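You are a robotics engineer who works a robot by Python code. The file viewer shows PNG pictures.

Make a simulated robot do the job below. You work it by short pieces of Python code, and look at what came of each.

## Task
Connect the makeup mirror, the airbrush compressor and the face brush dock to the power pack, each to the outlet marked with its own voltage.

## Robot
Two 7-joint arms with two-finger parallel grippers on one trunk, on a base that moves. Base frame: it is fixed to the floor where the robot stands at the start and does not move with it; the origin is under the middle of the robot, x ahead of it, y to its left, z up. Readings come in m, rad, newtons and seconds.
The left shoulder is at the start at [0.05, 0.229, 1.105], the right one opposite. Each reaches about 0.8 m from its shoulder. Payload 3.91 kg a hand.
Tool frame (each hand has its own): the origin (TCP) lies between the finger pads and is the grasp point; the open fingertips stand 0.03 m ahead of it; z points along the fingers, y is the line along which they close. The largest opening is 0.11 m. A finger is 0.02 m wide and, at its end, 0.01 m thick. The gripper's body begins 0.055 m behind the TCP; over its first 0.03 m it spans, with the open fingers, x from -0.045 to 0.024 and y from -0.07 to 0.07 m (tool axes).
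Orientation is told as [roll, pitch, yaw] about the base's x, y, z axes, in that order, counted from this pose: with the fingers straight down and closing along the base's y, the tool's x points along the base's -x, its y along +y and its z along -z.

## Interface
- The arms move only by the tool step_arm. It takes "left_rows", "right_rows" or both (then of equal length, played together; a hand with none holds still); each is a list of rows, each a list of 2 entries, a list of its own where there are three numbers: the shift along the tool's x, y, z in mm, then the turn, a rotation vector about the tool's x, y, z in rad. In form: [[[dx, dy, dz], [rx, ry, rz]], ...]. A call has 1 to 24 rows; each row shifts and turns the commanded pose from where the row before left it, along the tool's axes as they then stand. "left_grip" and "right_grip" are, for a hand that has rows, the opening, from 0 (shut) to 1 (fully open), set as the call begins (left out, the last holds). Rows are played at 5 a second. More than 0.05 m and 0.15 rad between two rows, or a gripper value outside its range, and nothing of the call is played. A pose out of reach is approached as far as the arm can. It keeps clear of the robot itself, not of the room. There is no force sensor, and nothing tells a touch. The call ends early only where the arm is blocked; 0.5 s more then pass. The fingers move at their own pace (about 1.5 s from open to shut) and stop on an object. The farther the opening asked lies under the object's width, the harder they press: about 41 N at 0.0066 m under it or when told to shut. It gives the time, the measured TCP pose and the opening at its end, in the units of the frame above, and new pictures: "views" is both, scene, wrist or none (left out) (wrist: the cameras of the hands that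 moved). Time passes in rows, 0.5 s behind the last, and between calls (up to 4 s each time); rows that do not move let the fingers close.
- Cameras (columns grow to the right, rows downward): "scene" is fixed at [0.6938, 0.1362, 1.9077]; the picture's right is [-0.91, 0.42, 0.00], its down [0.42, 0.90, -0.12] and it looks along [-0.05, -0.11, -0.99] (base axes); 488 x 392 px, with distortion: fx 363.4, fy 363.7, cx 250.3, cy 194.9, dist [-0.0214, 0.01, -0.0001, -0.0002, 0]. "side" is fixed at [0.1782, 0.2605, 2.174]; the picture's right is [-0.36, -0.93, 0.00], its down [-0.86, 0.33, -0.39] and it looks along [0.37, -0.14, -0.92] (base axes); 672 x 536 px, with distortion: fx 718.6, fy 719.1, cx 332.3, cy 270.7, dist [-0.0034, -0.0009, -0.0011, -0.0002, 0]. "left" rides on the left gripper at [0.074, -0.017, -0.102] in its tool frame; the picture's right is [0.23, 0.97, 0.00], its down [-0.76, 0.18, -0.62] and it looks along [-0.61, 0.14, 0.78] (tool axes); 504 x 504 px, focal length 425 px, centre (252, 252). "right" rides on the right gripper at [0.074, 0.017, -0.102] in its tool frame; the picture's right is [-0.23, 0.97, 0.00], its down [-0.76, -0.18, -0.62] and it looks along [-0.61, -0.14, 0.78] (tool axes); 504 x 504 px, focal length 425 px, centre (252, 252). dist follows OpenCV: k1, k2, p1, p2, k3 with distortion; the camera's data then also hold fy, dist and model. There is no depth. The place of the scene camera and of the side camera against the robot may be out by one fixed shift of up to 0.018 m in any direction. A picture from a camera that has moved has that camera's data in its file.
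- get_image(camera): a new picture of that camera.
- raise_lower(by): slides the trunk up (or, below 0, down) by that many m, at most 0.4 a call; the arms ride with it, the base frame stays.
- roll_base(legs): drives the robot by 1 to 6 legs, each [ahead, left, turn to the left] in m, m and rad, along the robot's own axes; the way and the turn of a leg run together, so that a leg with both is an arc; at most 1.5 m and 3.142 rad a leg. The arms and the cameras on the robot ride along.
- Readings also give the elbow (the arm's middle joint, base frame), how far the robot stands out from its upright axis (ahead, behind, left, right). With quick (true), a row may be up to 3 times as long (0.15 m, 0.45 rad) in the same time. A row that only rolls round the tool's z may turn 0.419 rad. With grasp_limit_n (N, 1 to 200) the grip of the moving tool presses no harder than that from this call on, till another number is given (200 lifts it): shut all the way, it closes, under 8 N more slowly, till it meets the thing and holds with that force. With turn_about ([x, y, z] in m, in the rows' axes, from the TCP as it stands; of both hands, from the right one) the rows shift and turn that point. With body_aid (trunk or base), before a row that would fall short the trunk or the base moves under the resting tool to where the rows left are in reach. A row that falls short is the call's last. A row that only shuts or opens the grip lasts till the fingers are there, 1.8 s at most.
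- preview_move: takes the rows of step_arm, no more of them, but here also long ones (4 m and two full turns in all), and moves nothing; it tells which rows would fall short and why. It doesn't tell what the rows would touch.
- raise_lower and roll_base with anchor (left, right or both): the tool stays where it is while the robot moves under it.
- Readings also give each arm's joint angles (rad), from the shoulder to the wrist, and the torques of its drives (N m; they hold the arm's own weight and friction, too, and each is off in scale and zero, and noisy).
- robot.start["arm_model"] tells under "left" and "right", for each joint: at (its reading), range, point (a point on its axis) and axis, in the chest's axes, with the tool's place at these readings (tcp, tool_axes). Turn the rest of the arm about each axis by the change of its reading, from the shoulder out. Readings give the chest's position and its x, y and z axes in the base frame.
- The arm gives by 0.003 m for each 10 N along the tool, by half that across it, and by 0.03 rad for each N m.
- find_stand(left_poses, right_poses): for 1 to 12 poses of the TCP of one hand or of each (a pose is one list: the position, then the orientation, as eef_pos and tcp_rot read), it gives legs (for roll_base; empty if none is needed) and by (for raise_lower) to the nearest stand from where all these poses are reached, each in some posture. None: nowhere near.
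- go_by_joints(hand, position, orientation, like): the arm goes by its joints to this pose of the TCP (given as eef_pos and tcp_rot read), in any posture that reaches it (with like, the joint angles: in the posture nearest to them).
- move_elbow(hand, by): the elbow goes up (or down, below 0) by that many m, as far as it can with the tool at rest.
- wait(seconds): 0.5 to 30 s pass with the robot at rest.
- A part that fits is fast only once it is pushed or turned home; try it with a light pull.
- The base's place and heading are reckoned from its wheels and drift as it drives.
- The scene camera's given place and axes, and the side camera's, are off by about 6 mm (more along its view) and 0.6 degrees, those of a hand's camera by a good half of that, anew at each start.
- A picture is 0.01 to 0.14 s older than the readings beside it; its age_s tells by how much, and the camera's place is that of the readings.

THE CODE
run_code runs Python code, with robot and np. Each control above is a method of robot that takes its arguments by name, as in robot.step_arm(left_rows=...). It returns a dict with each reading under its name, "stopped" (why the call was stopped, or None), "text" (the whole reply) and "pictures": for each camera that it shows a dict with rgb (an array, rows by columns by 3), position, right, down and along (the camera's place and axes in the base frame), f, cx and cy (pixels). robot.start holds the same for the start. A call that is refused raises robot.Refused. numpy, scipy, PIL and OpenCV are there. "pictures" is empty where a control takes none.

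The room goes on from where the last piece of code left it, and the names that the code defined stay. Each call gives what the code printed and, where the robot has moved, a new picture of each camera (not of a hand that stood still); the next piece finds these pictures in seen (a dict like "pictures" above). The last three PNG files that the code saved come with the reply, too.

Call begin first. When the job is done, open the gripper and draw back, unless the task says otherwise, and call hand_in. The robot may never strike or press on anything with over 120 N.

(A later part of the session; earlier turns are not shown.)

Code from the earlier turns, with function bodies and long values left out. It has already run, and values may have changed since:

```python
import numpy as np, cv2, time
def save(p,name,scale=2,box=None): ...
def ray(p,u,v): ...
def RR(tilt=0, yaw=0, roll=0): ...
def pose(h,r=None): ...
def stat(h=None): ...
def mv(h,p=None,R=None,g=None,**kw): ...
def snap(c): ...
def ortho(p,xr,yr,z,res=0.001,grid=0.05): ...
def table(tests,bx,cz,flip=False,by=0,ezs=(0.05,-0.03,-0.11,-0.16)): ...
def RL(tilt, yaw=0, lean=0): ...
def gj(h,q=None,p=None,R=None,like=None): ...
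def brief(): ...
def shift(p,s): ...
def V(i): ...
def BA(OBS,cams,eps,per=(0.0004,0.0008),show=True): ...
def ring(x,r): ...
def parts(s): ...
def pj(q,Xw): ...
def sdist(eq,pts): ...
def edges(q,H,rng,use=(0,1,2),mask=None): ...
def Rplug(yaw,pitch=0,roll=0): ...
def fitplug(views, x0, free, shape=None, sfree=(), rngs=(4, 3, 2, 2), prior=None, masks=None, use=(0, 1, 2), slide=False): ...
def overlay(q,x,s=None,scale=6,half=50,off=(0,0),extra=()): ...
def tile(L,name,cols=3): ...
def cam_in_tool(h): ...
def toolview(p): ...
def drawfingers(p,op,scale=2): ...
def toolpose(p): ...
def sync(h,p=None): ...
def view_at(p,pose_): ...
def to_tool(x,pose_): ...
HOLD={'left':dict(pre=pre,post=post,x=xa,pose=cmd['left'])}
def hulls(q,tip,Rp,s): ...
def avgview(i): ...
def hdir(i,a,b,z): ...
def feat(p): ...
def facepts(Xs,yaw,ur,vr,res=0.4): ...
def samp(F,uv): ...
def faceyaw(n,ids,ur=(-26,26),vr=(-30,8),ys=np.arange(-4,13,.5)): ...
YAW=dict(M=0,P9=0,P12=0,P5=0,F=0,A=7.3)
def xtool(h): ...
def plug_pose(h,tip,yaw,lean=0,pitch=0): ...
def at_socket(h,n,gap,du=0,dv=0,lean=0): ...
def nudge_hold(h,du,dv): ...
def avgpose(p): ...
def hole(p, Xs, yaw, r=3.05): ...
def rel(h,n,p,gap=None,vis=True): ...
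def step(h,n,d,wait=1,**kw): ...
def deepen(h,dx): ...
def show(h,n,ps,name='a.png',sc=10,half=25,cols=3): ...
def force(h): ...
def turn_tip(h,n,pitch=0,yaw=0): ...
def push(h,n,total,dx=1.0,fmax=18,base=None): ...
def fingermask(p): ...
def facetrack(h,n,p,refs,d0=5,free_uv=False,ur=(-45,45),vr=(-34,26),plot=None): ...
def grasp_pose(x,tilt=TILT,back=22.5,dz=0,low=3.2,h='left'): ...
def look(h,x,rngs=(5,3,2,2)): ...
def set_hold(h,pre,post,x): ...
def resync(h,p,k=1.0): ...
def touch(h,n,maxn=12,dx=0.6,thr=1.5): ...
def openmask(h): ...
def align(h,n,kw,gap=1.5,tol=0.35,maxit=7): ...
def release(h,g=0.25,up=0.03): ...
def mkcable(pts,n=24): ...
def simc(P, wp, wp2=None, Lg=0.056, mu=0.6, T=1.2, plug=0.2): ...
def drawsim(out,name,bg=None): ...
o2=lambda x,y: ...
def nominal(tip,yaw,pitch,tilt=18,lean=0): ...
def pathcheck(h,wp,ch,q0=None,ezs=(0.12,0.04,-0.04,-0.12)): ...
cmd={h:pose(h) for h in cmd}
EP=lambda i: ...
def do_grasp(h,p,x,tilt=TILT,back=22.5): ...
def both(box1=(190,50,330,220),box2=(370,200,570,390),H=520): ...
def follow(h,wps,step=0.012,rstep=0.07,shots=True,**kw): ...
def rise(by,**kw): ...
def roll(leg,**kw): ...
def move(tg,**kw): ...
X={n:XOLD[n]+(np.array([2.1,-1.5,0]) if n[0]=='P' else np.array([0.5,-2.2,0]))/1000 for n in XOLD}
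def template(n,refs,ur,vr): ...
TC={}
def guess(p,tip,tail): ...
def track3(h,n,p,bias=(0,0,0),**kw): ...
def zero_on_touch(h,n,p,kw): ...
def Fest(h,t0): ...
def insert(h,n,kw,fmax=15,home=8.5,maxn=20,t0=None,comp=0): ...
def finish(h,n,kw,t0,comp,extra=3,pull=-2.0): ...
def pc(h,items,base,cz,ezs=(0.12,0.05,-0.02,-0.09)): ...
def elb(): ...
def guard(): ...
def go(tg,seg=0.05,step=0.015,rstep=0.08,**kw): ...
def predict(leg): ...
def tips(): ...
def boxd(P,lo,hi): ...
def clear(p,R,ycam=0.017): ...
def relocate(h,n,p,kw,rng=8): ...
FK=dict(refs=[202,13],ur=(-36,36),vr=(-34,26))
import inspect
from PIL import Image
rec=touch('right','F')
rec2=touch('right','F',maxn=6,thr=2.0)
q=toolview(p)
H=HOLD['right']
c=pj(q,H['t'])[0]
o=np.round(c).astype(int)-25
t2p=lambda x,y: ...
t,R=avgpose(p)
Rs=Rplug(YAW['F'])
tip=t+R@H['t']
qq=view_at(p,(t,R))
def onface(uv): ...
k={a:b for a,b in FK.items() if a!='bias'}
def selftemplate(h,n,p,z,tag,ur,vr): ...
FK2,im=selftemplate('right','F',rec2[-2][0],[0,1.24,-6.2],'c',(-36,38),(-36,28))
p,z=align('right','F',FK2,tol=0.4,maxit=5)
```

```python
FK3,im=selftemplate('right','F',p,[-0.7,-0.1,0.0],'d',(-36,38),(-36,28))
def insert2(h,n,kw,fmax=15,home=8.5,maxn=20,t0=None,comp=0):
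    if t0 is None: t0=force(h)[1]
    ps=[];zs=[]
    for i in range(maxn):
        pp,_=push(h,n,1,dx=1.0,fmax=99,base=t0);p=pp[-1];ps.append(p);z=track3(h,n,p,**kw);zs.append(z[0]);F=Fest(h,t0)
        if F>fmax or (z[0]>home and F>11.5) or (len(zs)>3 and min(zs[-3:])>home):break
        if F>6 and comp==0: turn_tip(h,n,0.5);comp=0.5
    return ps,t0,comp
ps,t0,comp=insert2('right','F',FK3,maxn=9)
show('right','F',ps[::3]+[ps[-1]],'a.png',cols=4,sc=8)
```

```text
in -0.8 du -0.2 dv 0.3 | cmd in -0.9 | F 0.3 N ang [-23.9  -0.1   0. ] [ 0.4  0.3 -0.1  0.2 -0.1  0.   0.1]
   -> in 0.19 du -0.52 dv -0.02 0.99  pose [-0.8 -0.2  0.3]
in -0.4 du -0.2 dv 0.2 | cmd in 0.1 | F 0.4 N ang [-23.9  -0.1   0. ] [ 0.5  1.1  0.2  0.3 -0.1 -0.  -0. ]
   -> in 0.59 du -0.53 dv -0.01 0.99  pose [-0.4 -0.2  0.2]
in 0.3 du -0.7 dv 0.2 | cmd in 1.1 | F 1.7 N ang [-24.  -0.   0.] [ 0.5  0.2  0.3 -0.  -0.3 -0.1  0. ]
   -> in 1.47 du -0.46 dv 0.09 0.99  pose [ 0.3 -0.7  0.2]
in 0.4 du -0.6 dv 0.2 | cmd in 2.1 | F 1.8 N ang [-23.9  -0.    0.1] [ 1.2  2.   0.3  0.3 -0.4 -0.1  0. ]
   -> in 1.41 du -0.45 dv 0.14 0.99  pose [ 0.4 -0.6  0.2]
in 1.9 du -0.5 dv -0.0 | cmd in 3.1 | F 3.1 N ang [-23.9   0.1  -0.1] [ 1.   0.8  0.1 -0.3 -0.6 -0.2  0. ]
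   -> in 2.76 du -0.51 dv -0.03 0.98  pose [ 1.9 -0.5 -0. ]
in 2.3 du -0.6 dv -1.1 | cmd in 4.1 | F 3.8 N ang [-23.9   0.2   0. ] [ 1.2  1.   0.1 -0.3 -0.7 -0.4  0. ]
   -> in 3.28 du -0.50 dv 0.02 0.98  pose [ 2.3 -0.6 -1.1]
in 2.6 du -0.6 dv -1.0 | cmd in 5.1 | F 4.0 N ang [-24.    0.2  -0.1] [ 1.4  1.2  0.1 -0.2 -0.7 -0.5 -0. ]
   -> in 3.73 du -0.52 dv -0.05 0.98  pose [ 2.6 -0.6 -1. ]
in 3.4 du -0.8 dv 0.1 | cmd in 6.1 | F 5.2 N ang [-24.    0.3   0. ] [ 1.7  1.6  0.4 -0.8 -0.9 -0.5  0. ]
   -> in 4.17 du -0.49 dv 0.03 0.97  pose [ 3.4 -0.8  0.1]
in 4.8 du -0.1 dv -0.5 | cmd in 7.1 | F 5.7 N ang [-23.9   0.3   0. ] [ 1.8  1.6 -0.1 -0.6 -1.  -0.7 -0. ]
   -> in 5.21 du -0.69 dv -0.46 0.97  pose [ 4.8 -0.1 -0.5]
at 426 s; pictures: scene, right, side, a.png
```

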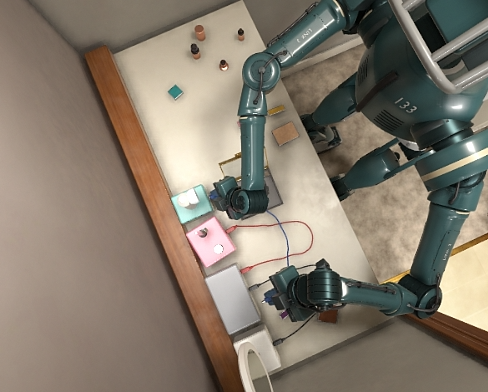

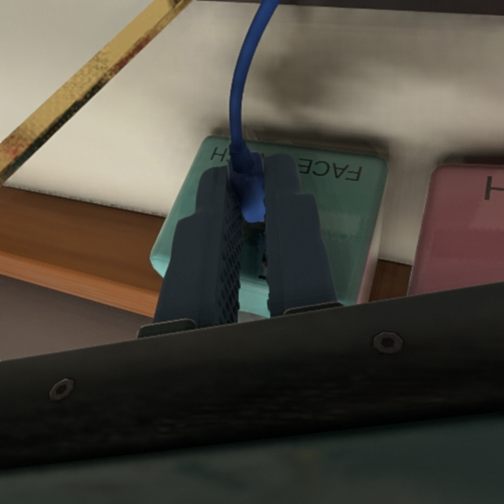

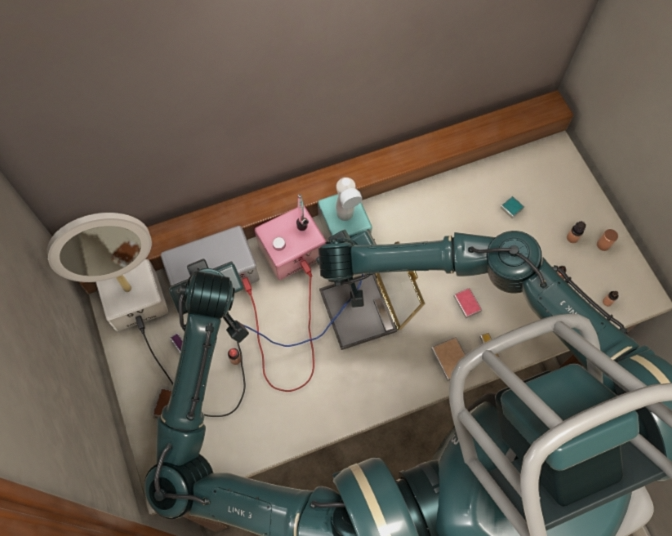

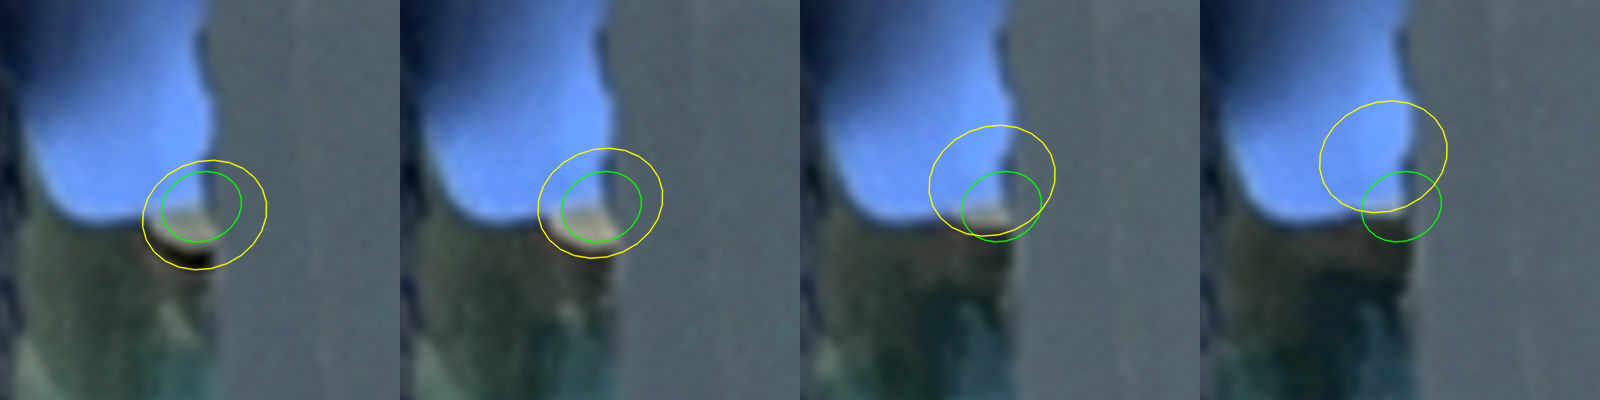

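```python
ps2,t0,comp=insert2('right','F',FK3,maxn=8,t0=t0,comp=comp)
Image.fromarray(cv2.resize(ps2[-1]['rgb'],None,fx=2,fy=2,interpolation=cv2.INTER_CUBIC)).save('b.png')
print(clear(*pose('right')))
```

```text
in 5.1 du -0.1 dv -0.4 | cmd in 8.1 | F 6.8 N ang [-24.    0.4   0.1] [ 2.4  2.   0.2 -1.1 -1.2 -0.8 -0. ]
   -> in 5.38 du -0.66 dv -0.37 0.96  pose [ 5.1 -0.1 -0.4]
!! off target right [-3.4  0.8 -1.3] 0.4
in 4.6 du -0.3 dv -1.4 | cmd in 9.1 | F 7.3 N ang [-23.9  -0.1  -0.2] [ 2.1  2.4  0.2 -1.  -1.2 -0.8 -0. ]
   -> in 5.54 du -0.69 dv -0.41 0.97  pose [ 4.6 -0.3 -1.4]
in 6.1 du -0.6 dv 0.5 | cmd in 10.1 | F 8.1 N ang [-23.9  -0.1  -0.2] [ 2.9  2.8 -0.  -1.4 -1.4 -0.9  0. ]
   -> in 5.85 du -0.61 dv -0.25 0.97  pose [ 6.1 -0.6  0.5]
in 6.9 du 0.5 dv -0.1 | cmd in 11.1 | F 6.7 N ang [-23.9  -0.1  -0.2] [ 2.4  2.3 -0.2 -0.7 -1.1 -0.9  0. ]
   -> in 7.88 du -0.58 dv -0.12 0.96  pose [ 6.9  0.5 -0.1]
in 8.7 du 0.7 dv 0.3 | cmd in 12.1 | F 6.8 N ang [-23.8  -0.2  -0.2] [ 2.2  1.9  0.  -0.9 -1.2 -0.8  0. ]
   -> in 8.94 du -0.64 dv -0.19 0.97  pose [8.7 0.7 0.3]
in 9.8 du 0.1 dv 0.7 | cmd in 13.1 | F 7.1 N ang [-23.9  -0.1  -0.2] [ 2.   2.4  0.1 -1.  -1.2 -0.8 -0. ]
   -> in 9.84 du -0.60 dv -0.20 0.98  pose [9.8 0.1 0.7]
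in 9.8 du 0.2 dv 0.6 | cmd in 14.1 | F 7.8 N ang [-23.9  -0.1  -0.2] [ 2.9  2.4 -0.1 -1.2 -1.3 -0.9  0. ]
   -> in 9.88 du -0.62 dv -0.22 0.97  pose [9.8 0.2 0.6]
{'lid': 23, 'brush': 17, 'cup': 36, 'comp': 22, 'knob': 49, 'dock': 10, 'red': 36}
at 429 s; pictures: scene, right, side, b.png
```

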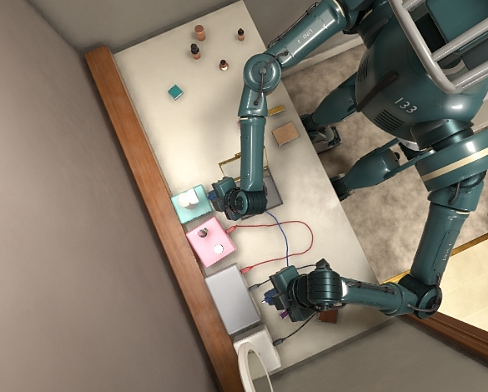

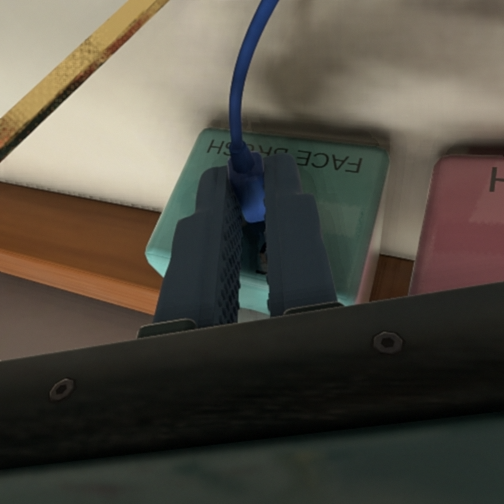

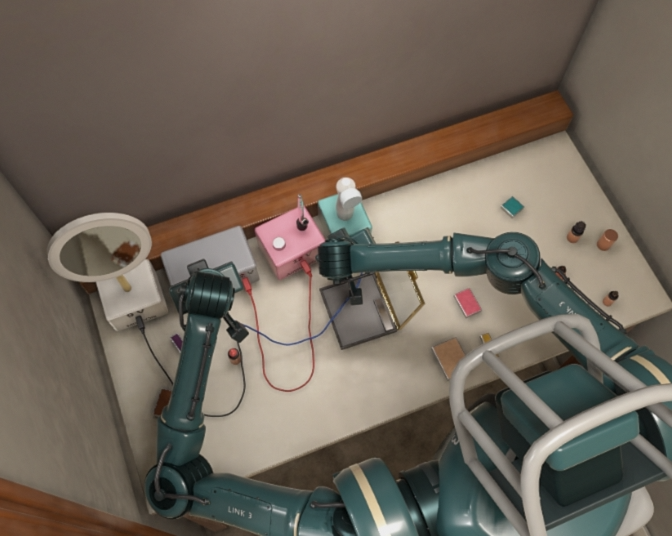

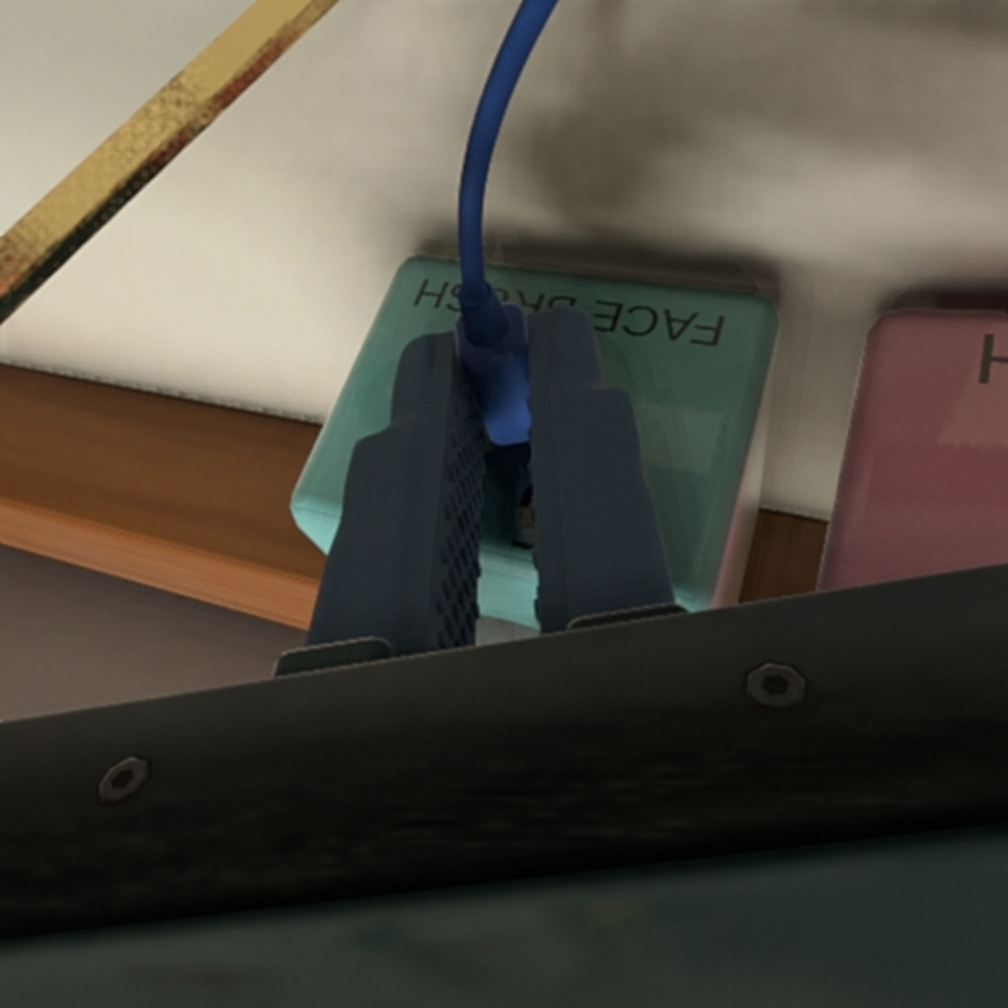

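```python
def finish2(h,n,kw,t0,comp,extra=4,pull=-2.0,ftop=11.5):
    for i in range(extra):
        pp,_=push(h,n,1,dx=1.0,fmax=99,base=t0);z0=track3(h,n,pp[-1],**kw)
        if Fest(h,t0)>ftop:break
    turn_tip(h,n,-comp)
    for i in range(14):
        F=Fest(h,t0)
        if F<pull:break
        d=1.5 if F>5 else 0.8
        pp,_=push(h,n,d,dx=-d,fmax=99,base=t0);z=track3(h,n,pp[-1],**kw)
        if z[0]<z0[0]-0.7: print('COMES OUT');return False
    pp,_=push(h,n,2.0,dx=1.0,fmax=99,base=t0);z=track3(h,n,pp[-1],**kw)
    return True
print(finish2('right','F',FK3,t0,comp))
```

```text
in 10.2 du 0.2 dv 0.4 | cmd in 15.1 | F 10.5 N ang [-24.    0.1  -0.3] [ 3.6  2.3  0.  -1.2 -1.6 -1.5 -0. ]
   -> in 9.77 du -0.60 dv -0.14 0.97  pose [10.2  0.2  0.4]
in 10.2 du 0.2 dv 0.4 | cmd in 16.1 | F 12.3 N ang [-24.    0.2  -0.4] [ 3.6  3.  -0.1 -1.9 -1.9 -1.8 -0.1]
   -> in 9.88 du -0.62 dv -0.23 0.97  pose [10.2  0.2  0.4]
!! off target right [-6.6  1.4  0.2] 0.36
in 9.9 du 0.4 dv 0.1 | cmd in 14.6 | F 10.7 N ang [-24.2   0.5  -0. ] [ 3.4  2.4 -0.3 -1.5 -1.6 -1.5 -0.1]
   -> in 9.67 du -0.51 dv -0.06 0.97  pose [9.9 0.4 0.1]
in 9.8 du -0.3 dv 0.7 | cmd in 13.1 | F 6.6 N ang [-24.3   0.3  -0. ] [ 2.6  1.9 -0.1 -0.4 -1.  -0.9  0. ]
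   -> in 9.67 du -0.50 dv -0.05 0.97  pose [ 9.8 -0.3  0.7]
in 9.9 du -0.3 dv 0.7 | cmd in 11.6 | F 4.7 N ang [-24.2   0.3   0. ] [ 2.3  1.3 -0.2 -0.  -0.8 -0.6  0. ]
   -> in 9.63 du -0.50 dv -0.01 0.97  pose [ 9.9 -0.3  0.7]
in 9.4 du -0.0 dv 0.3 | cmd in 10.8 | F 2.6 N ang [-24.3  -0.1   0.1] [ 1.7  1.6 -0.  -0.  -0.5 -0.3 -0. ]
   -> in 9.62 du -0.46 dv 0.03 0.97  pose [ 9.4 -0.   0.3]
in 9.3 du -0.1 dv 0.3 | cmd in 10.0 | F 1.0 N ang [-24.3  -0.1   0. ] [ 1.4  1.  -0.4  0.4 -0.3  0.   0. ]
   -> in 9.67 du -0.48 dv -0.02 0.97  pose [ 9.3 -0.1  0.3]
in 9.4 du -0.5 dv 0.3 | cmd in 9.2 | F -0.8 N ang [-24.2  -0.2   0.1] [ 0.8  0.2 -0.4  0.5  0.1  0.2  0.1]
   -> in 9.60 du -0.48 dv 0.04 0.97  pose [ 9.4 -0.5  0.3]
in 9.5 du -0.0 dv 0.4 | cmd in 8.4 | F -2.2 N ang [-24.2  -0.4   0.2] [-0.1  0.4 -0.3  0.7  0.3  0.4  0.1]
   -> in 9.65 du -0.49 dv 0.02 0.97  pose [ 9.5 -0.   0.4]
in 9.5 du -0.4 dv 0.3 | cmd in 9.4 | F -0.3 N ang [-24.2  -0.2   0.1] [ 0.   0.  -0.3  0.3  0.   0.1  0. ]
in 9.5 du -0.4 dv 0.2 | cmd in 10.4 | F 1.0 N ang [-24.2  -0.1   0.1] [ 0.7  0.9  0.1 -0.5 -0.2 -0.1 -0. ]
   -> in 9.69 du -0.52 dv -0.05 0.97  pose [ 9.5 -0.4  0.2]
True
at 434 s; pictures: scene, side
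```

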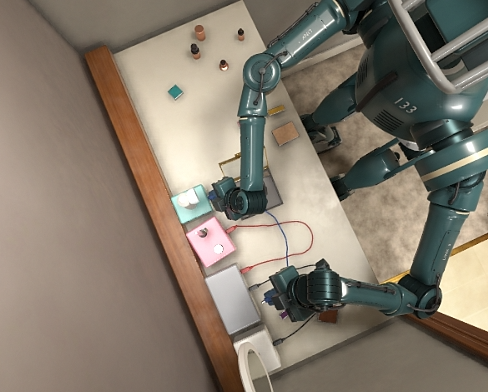

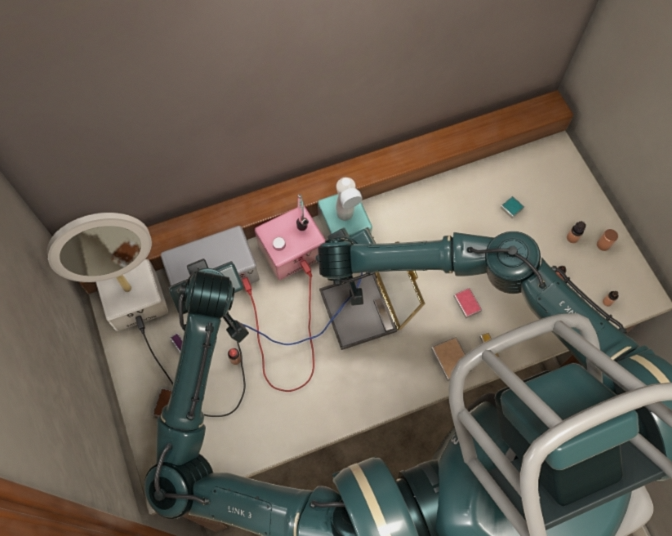

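```python
p,R=cmd['right'];print(R[:,2])
for d in (0,0.01,0.02,0.03,0.05,0.08):
    print(d,clear(p-d*R[:,2],R))
for d in (0.02,0.04,0.06):
    print('b',d,clear(p-0.03*R[:,2]+d*np.array([-0.5,0.2,0.8]),R))
```

```text
[ 0.4056 -0.3718 -0.835 ]
0 {'lid': 22, 'brush': 16, 'cup': 35, 'comp': 22, 'knob': 50, 'dock': 9, 'red': 36}
0.01 {'lid': 29, 'brush': 17, 'cup': 37, 'comp': 25, 'knob': 53, 'dock': 12, 'red': 44}
0.02 {'lid': 36, 'brush': 19, 'cup': 41, 'comp': 25, 'knob': 57, 'dock': 16, 'red': 52}
0.03 {'lid': 38, 'brush': 24, 'cup': 47, 'comp': 25, 'knob': 63, 'dock': 20, 'red': 60}
0.05 {'lid': 45, 'brush': 37, 'cup': 61, 'comp': 31, 'knob': 76, 'dock': 33, 'red': 70}
0.08 {'lid': 62, 'brush': 54, 'cup': 72, 'comp': 53, 'knob': 100, 'dock': 60, 'red': 77}
b 0.02 {'lid': 42, 'brush': 38, 'cup': 62, 'comp': 34, 'knob': 78, 'dock': 33, 'red': 72}
b 0.04 {'lid': 49, 'brush': 55, 'cup': 77, 'comp': 48, 'knob': 95, 'dock': 50, 'red': 78}
b 0.06 {'lid': 57, 'brush': 59, 'cup': 83, 'comp': 66, 'knob': 112, 'dock': 69, 'red': 88}
at 434 s; pictures: none, as the robot has not moved
```

```python
a=release('right',g=0.24,up=0.04)
b=snap('right')
p,R=cmd['right'];mv('right',p-0.05*R[:,2],step=0.01)
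c=snap('right')
tile([a['rgb'],b['rgb'],c['rgb']],'a.png',3);stat()
```

```text
right [0.7298 0.003  0.899 ] [-26.13 -21.77  10.37] open 0.0267 err mm [-0.5 -0.7 -0.5] elbow [ 0.5264 -0.1928  1.1096] q [ 1.5  -0.18 -1.74  1.02 -2.09  1.63 -2.  ]
   out y 0.495 -0.338 chest z 1.134
right [0.7082 0.022  0.9412] [-26.18 -21.89  10.49] open 0.0267 err mm [-1.8 -0.3 -0.1] elbow [ 0.5248 -0.1854  1.1307] q [ 1.57 -0.2  -1.69  1.08 -2.04  1.72 -1.97]
   out y 0.495 -0.338 chest z 1.134
left [0.7085 0.2889 1.0219] [ -0.23 -30.14   3.32] open 0.0108 err mm [-0.6 -0.1 -0.4] elbow [0.3994 0.4219 1.025 ] q [ 0.95  0.89 -0.54  1.83  0.95 -1.72  0.59]
right [0.7082 0.022  0.9412] [-26.18 -21.89  10.49] open 0.0267 err mm [-1.8 -0.3 -0.1] elbow [ 0.5248 -0.1854  1.1307] q [ 1.57 -0.2  -1.69  1.08 -2.04  1.72 -1.97]
at 437 s; pictures: scene, right, side, a.png
```

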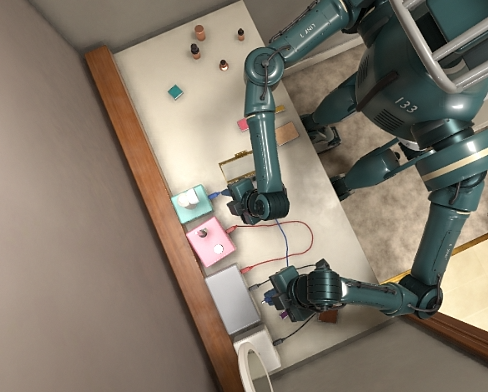

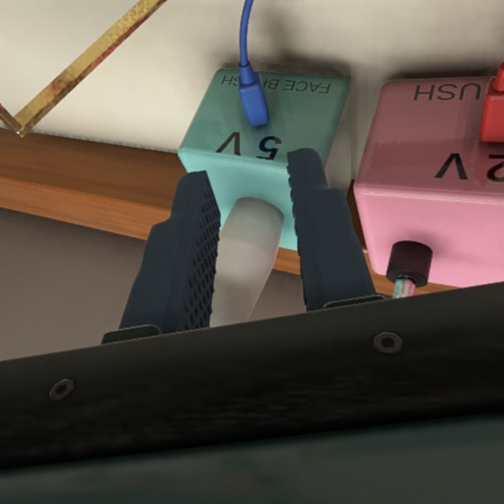

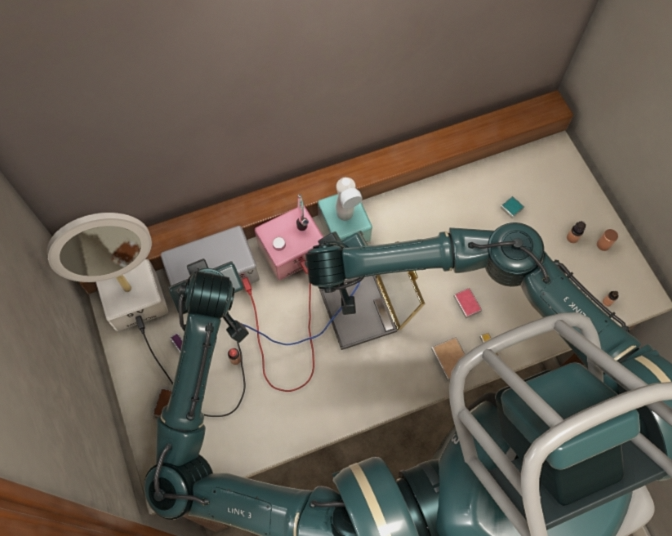

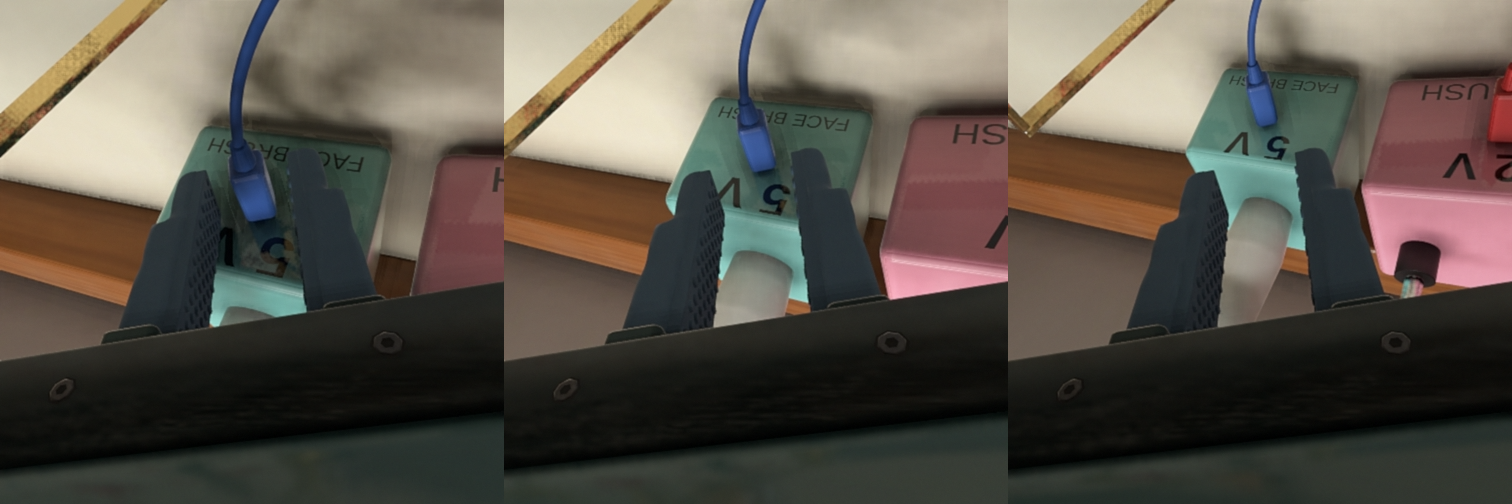

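```python
p,R=cmd['right']
go({'right':(p+np.array([-0.03,0,0.07]),R)},step=0.015)
go({'right':(np.array([0.63,-0.08,1.04]),RR(20,0))},step=0.015)
stat()
```

```text
right [0.6786 0.0215 1.0099] [-26.18 -21.89  10.49] open 0.0267 err mm [-1.4 -0.8 -1.4] elbow [ 0.5239 -0.197   1.1882] q [ 1.76 -0.16 -1.69  1.23 -1.85  1.79 -1.9 ]
right [ 0.6278 -0.0795  1.0383] [  0.17 -20.28   0.29] open 0.0267 err mm [-2.2  0.5 -1.7] elbow [ 0.5159 -0.3755  1.1806] q [ 1.72  0.42 -1.47  1.87 -1.74  1.64 -1.7 ]
left [0.7086 0.2889 1.0217] [ -0.23 -30.08   3.32] open 0.0108 err mm [-0.5 -0.1 -0.6] elbow [0.4001 0.4248 1.0285] q [ 0.94  0.89 -0.54  1.83  0.95 -1.72  0.59]
right [ 0.6278 -0.0795  1.0383] [  0.17 -20.28   0.29] open 0.0267 err mm [-2.2  0.5 -1.7] elbow [ 0.5159 -0.3755  1.1806] q [ 1.72  0.42 -1.47  1.87 -1.74  1.64 -1.7 ]
at 442 s; pictures: scene, right, side
```

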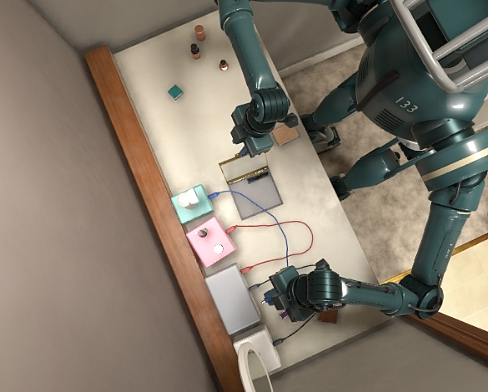

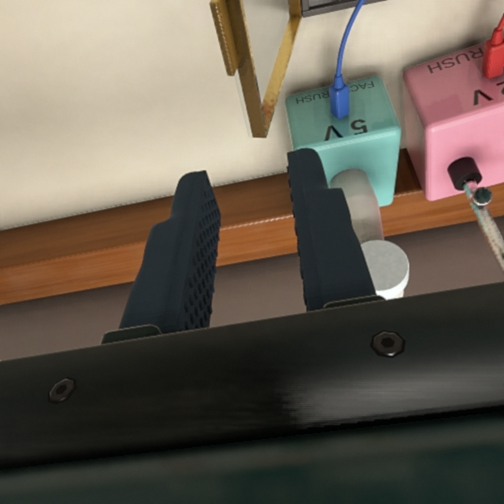

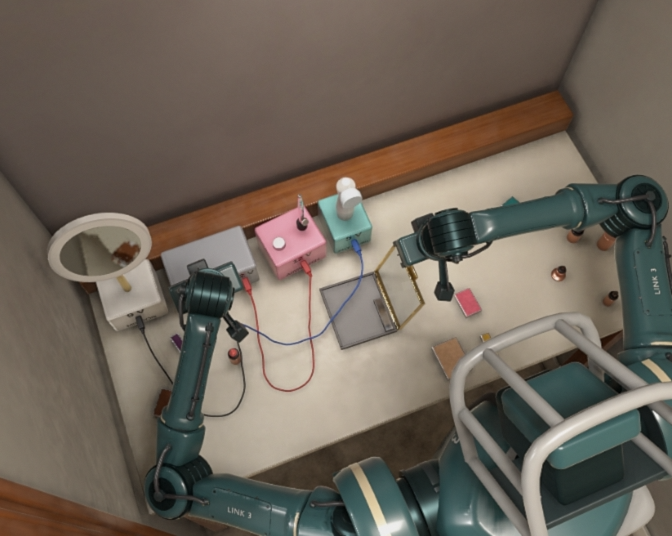

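```python
print(X['P5'],YAW['P5'],X['P9'],X['P12'],YAW['P12'])
go({'left':plug_pose('left',[0.748,0.305,0.93],2,0,5)},step=0.01)
p=snap('left');elb()
save(ortho(snap('scene'),(0.4,0.9),(-0.2,0.55),0.803,0.0006),'a.png')
```

```text
[0.7681 0.3241 0.8406] 0 [0.7682 0.2693 0.8405] [0.7687 0.2144 0.84  ] 0
left [0.7133 0.3043 0.9542] [  0.29 -24.92   1.89] open 0.0108 err mm [-0.9 -0.4 -1.1] elbow [0.3868 0.4237 1.013 ] q [ 0.83  0.9  -0.56  1.74  0.94 -1.62  0.51]
at 445 s; pictures: scene, left, side
```

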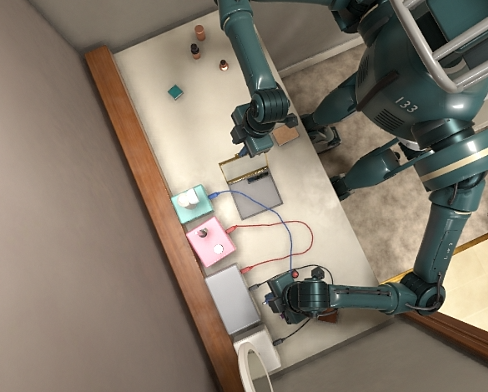

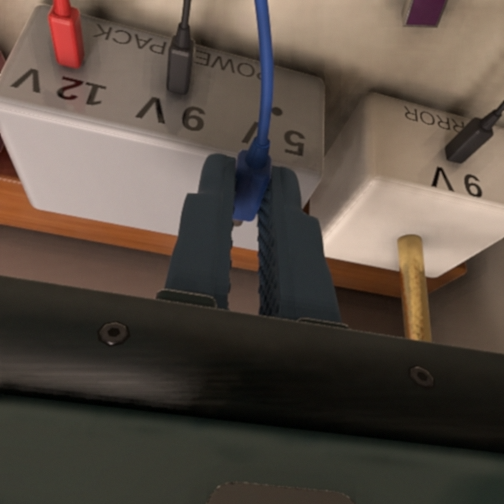

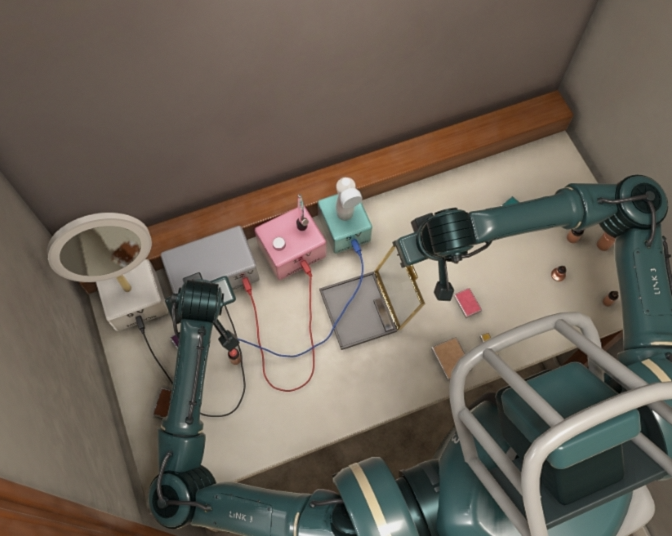

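```python
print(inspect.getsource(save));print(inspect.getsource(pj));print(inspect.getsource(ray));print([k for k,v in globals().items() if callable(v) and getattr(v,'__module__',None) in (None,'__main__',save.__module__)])
s1=snap('scene');s2=snap('side')
def crop(p,x0,y0,x1,y1,sc): return cv2.resize(p['rgb'][y0:y1,x0:x1],None,fx=sc,fy=sc,interpolation=cv2.INTER_CUBIC)
Image.fromarray(crop(s1,200,180,350,330,6)).save('a.png')
Image.fromarray(crop(s2,160,230,380,430,5)).save('b.png')
```

```text
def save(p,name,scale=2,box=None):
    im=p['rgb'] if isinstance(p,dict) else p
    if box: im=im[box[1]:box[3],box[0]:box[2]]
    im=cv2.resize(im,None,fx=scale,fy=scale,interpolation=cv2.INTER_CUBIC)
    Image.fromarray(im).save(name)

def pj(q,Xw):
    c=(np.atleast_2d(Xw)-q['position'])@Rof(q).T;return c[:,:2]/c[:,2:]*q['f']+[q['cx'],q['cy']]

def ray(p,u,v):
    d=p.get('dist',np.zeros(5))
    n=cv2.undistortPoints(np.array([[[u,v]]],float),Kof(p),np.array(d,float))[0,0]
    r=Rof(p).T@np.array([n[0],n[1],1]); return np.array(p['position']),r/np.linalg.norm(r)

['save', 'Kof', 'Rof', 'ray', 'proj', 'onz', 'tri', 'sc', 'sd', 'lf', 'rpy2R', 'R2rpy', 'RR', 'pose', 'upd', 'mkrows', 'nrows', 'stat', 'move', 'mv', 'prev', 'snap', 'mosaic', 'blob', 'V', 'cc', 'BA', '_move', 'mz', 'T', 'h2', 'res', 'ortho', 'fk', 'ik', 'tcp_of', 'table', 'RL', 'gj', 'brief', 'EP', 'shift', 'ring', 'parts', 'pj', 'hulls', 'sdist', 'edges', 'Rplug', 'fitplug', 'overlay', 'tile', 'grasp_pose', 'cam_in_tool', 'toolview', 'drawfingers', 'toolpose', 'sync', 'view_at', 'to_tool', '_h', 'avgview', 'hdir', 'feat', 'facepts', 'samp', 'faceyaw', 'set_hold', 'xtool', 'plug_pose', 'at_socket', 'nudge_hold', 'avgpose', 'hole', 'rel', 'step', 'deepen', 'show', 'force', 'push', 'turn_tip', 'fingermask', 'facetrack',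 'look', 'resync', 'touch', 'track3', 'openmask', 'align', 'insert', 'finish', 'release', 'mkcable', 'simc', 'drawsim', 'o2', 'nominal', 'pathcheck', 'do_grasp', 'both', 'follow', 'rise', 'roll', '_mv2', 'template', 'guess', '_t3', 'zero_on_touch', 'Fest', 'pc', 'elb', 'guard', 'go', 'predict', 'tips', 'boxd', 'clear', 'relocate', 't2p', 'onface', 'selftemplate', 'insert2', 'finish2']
at 445 s; pictures: a.png, b.png
```

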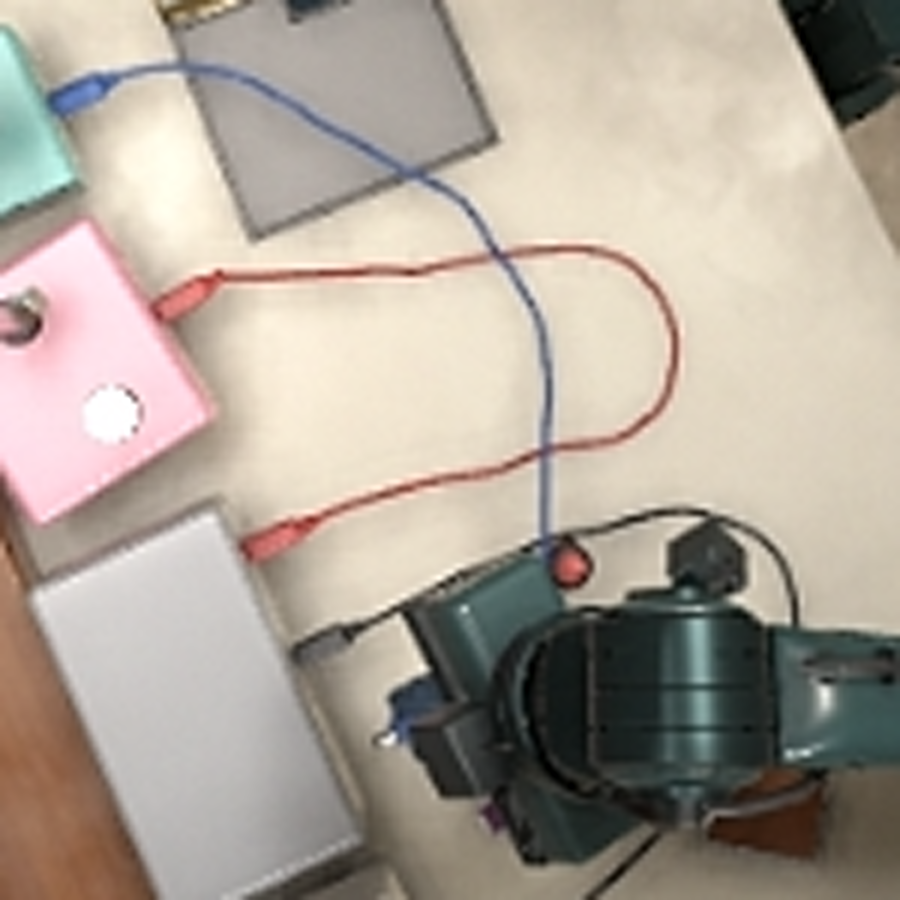

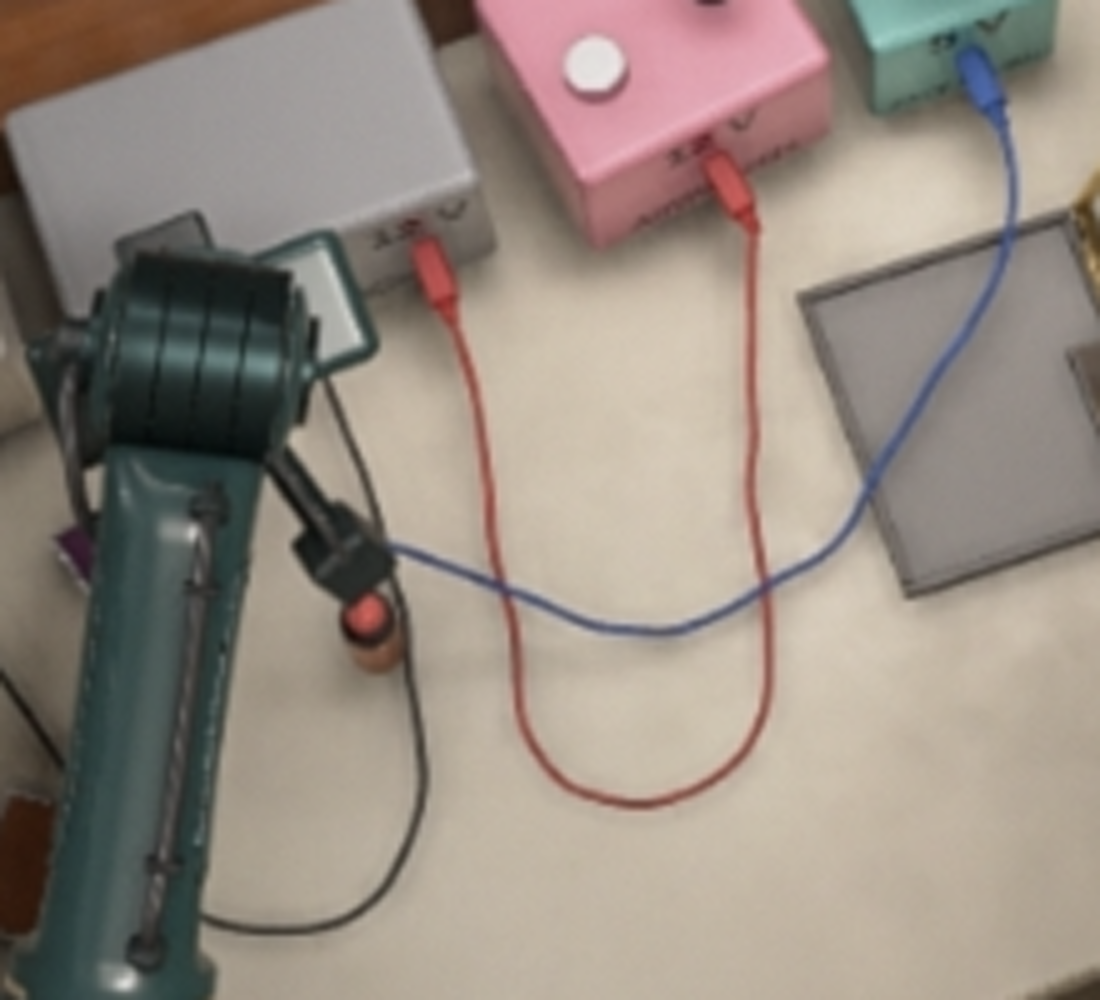

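```python
A_=np.array([(110,80),(190,66),(260,85),(330,128),(410,172),(460,200),(497,255),(535,310),(549,370),(545,450),(545,545)])/6+[200,180]-0.5+1/12
B_=np.array([(1000,115),(1014,190),(1000,275),(940,370),(870,490),(830,550),(765,587),(680,628),(600,626),(505,587),(395,547)])/5+[160,230]-0.5+0.1
def dens(P,n=30): return np.vstack([np.linspace(a,b,n) for a,b in zip(P[:-1],P[1:])])
RB=[ray(s2,*b) for b in dens(B_)]
def mid(r1,r2):
    (o1,d1),(o2,d2)=r1,r2;k=np.linalg.lstsq(np.c_[d1,-d2],o2-o1,rcond=None)[0];a=o1+k[0]*d1;b=o2+k[1]*d2;return (a+b)/2,np.linalg.norm(a-b)
for i,a in enumerate(A_):
    r=ray(s1,*a);c=[mid(r,x) for x in RB[max(0,(i-1)*30):(i+1)*30]];m=min(c,key=lambda x:x[1]);print(i,m[0].round(3),round(m[1]*1000,1))
print('lip',mid(ray(s1,200+570/6-.42,180+567/6-.42),ray(s2,160+367/5-.4,230+612/5-.4)))
print('F plug tail',mid(ray(s1,200+110/6-.42,180+80/6-.42),ray(s2,160+1000/5-.4,230+115/5-.4)))
print('P12 tail',mid(ray(s1,200+320/6-.42,180+522/6-.42),ray(s2,160+450/5-.4,230+315/5-.4)))
```

```text
0 [ 0.723 -0.018  0.856] 17.2
1 [0.685 0.003 0.947] 12.5
2 [0.659 0.014 0.922] 0.2
3 [0.636 0.041 0.874] 0.1
4 [0.61  0.076 0.865] 0.1
5 [0.593 0.098 0.858] 0.2
6 [0.585 0.129 0.824] 0.3
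7 [0.58  0.161 0.826] 0.3
8 [0.585 0.192 0.814] 0.5
9 [0.604 0.225 0.822] 0.1
10 [0.627 0.262 0.857] 0.4
lip (array([0.621 , 0.2866, 0.8389]), np.float64(0.014965668573859335))
F plug tail (array([ 0.723 , -0.0182,  0.8561]), np.float64(0.017254437018689554))
P12 tail (array([0.721 , 0.2166, 0.8513]), np.float64(0.01737385749173755))
at 445 s; pictures: none, as the robot has not moved
```

```python
p=snap('left')
PK=dict(refs=[19],ur=(-105,25))
d=relocate('left','P5',p,PK)
print(hole(p,X['P5']+d,0),pj(view_at(p,avgpose(p)),X['P5']+d))
go({'left':plug_pose('left',[0.752,0.324,0.89],3,0,2)},step=0.006)
p=snap('left');d=relocate('left','P5',p,PK)
print(hole(p,X['P5']+d,0),pj(view_at(p,avgpose(p)),X['P5']+d))
def fixed():
    s1=snap('scene');s2=snap('side')
    Image.fromarray(np.hstack([crop(s1,230,220,330,320,8),crop(s2,180,260,310,393,800/133)[:800]])).save('a.png')
fixed()
```

```text
relocate P5 [ 0.84  3.2  -1.  ]
(array([276.5746, 111.0212]), np.float64(0.7291666666666666), np.float64(0.003513188404600439)) [[276.0656 111.6961]]
left [0.7196 0.3236 0.9164] [  0.29 -22.06   3.04] open 0.0108 err mm [ 0.   0.4 -0.6] elbow [0.3798 0.4225 1.0046] q [ 0.79  0.89 -0.58  1.65  0.93 -1.56  0.46]
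relocate P5 [ 0.83  3.2  -0.3 ]
(array([233.5908, 158.389 ]), np.float64(0.25), np.float64(0.0009056533641921565)) [[234.4403 159.1183]]
at 447 s; pictures: scene, left, side, a.png
```

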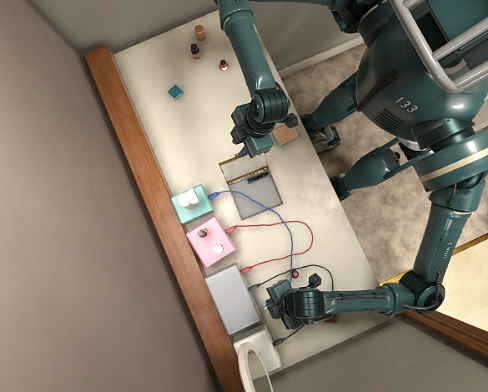

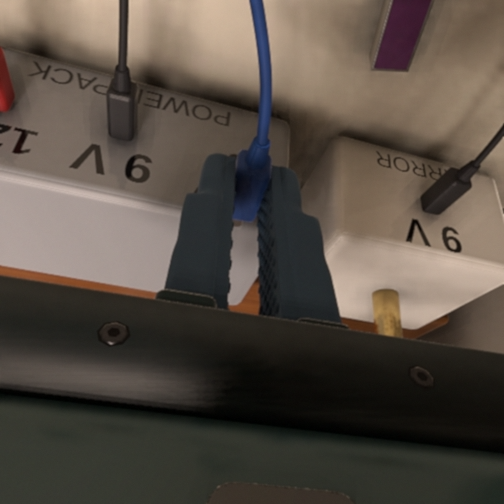

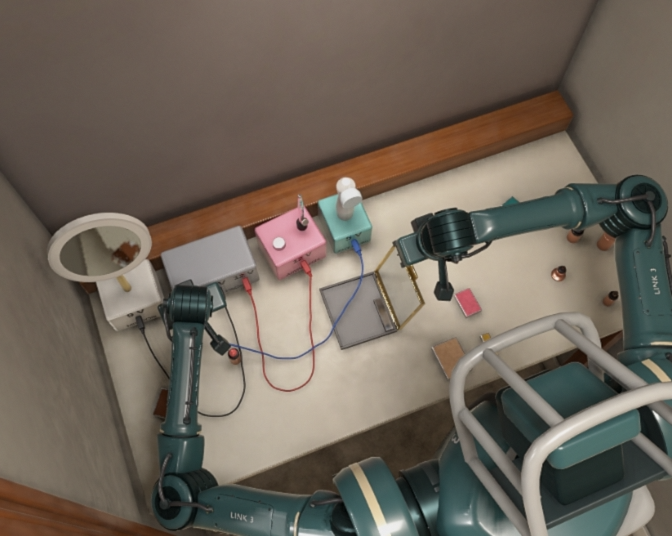

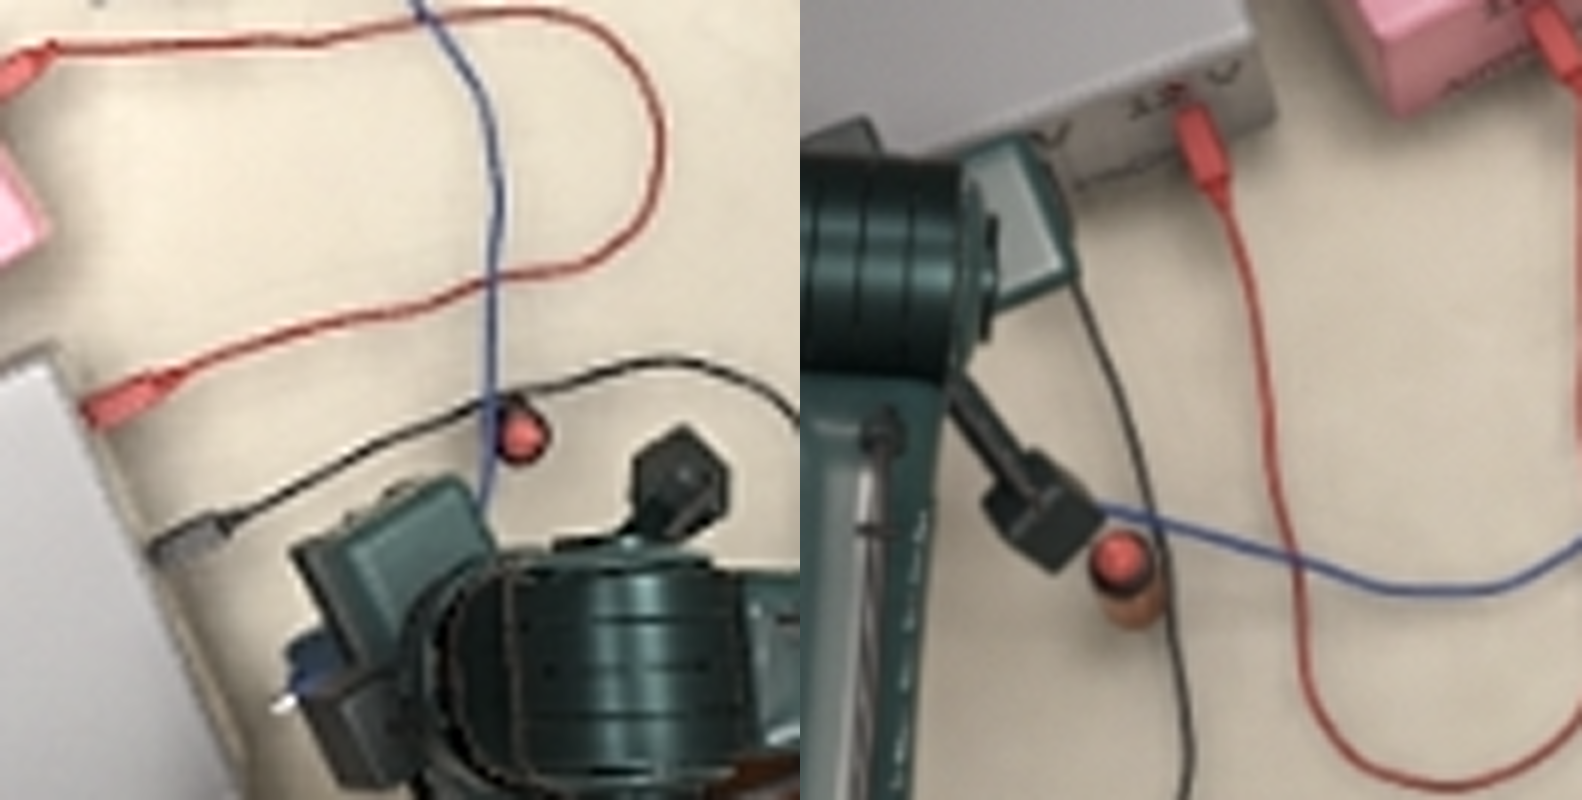

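```python
X['P5']=X['P5']+np.array([3.2,-0.6,0])/1000
go({'left':plug_pose('left',[0.763,0.330,0.885],14,0,0)},step=0.004,rstep=0.04)
fixed()
```

```text
left [0.7323 0.3229 0.9137] [ -0.06 -20.11  13.92] open 0.0108 err mm [ 0.1 -0.4  0.6] elbow [0.4003 0.4083 1.0016] q [ 0.84  0.82 -0.61  1.57  0.85 -1.63  0.62]
at 448 s; pictures: scene, left, side, a.png
```

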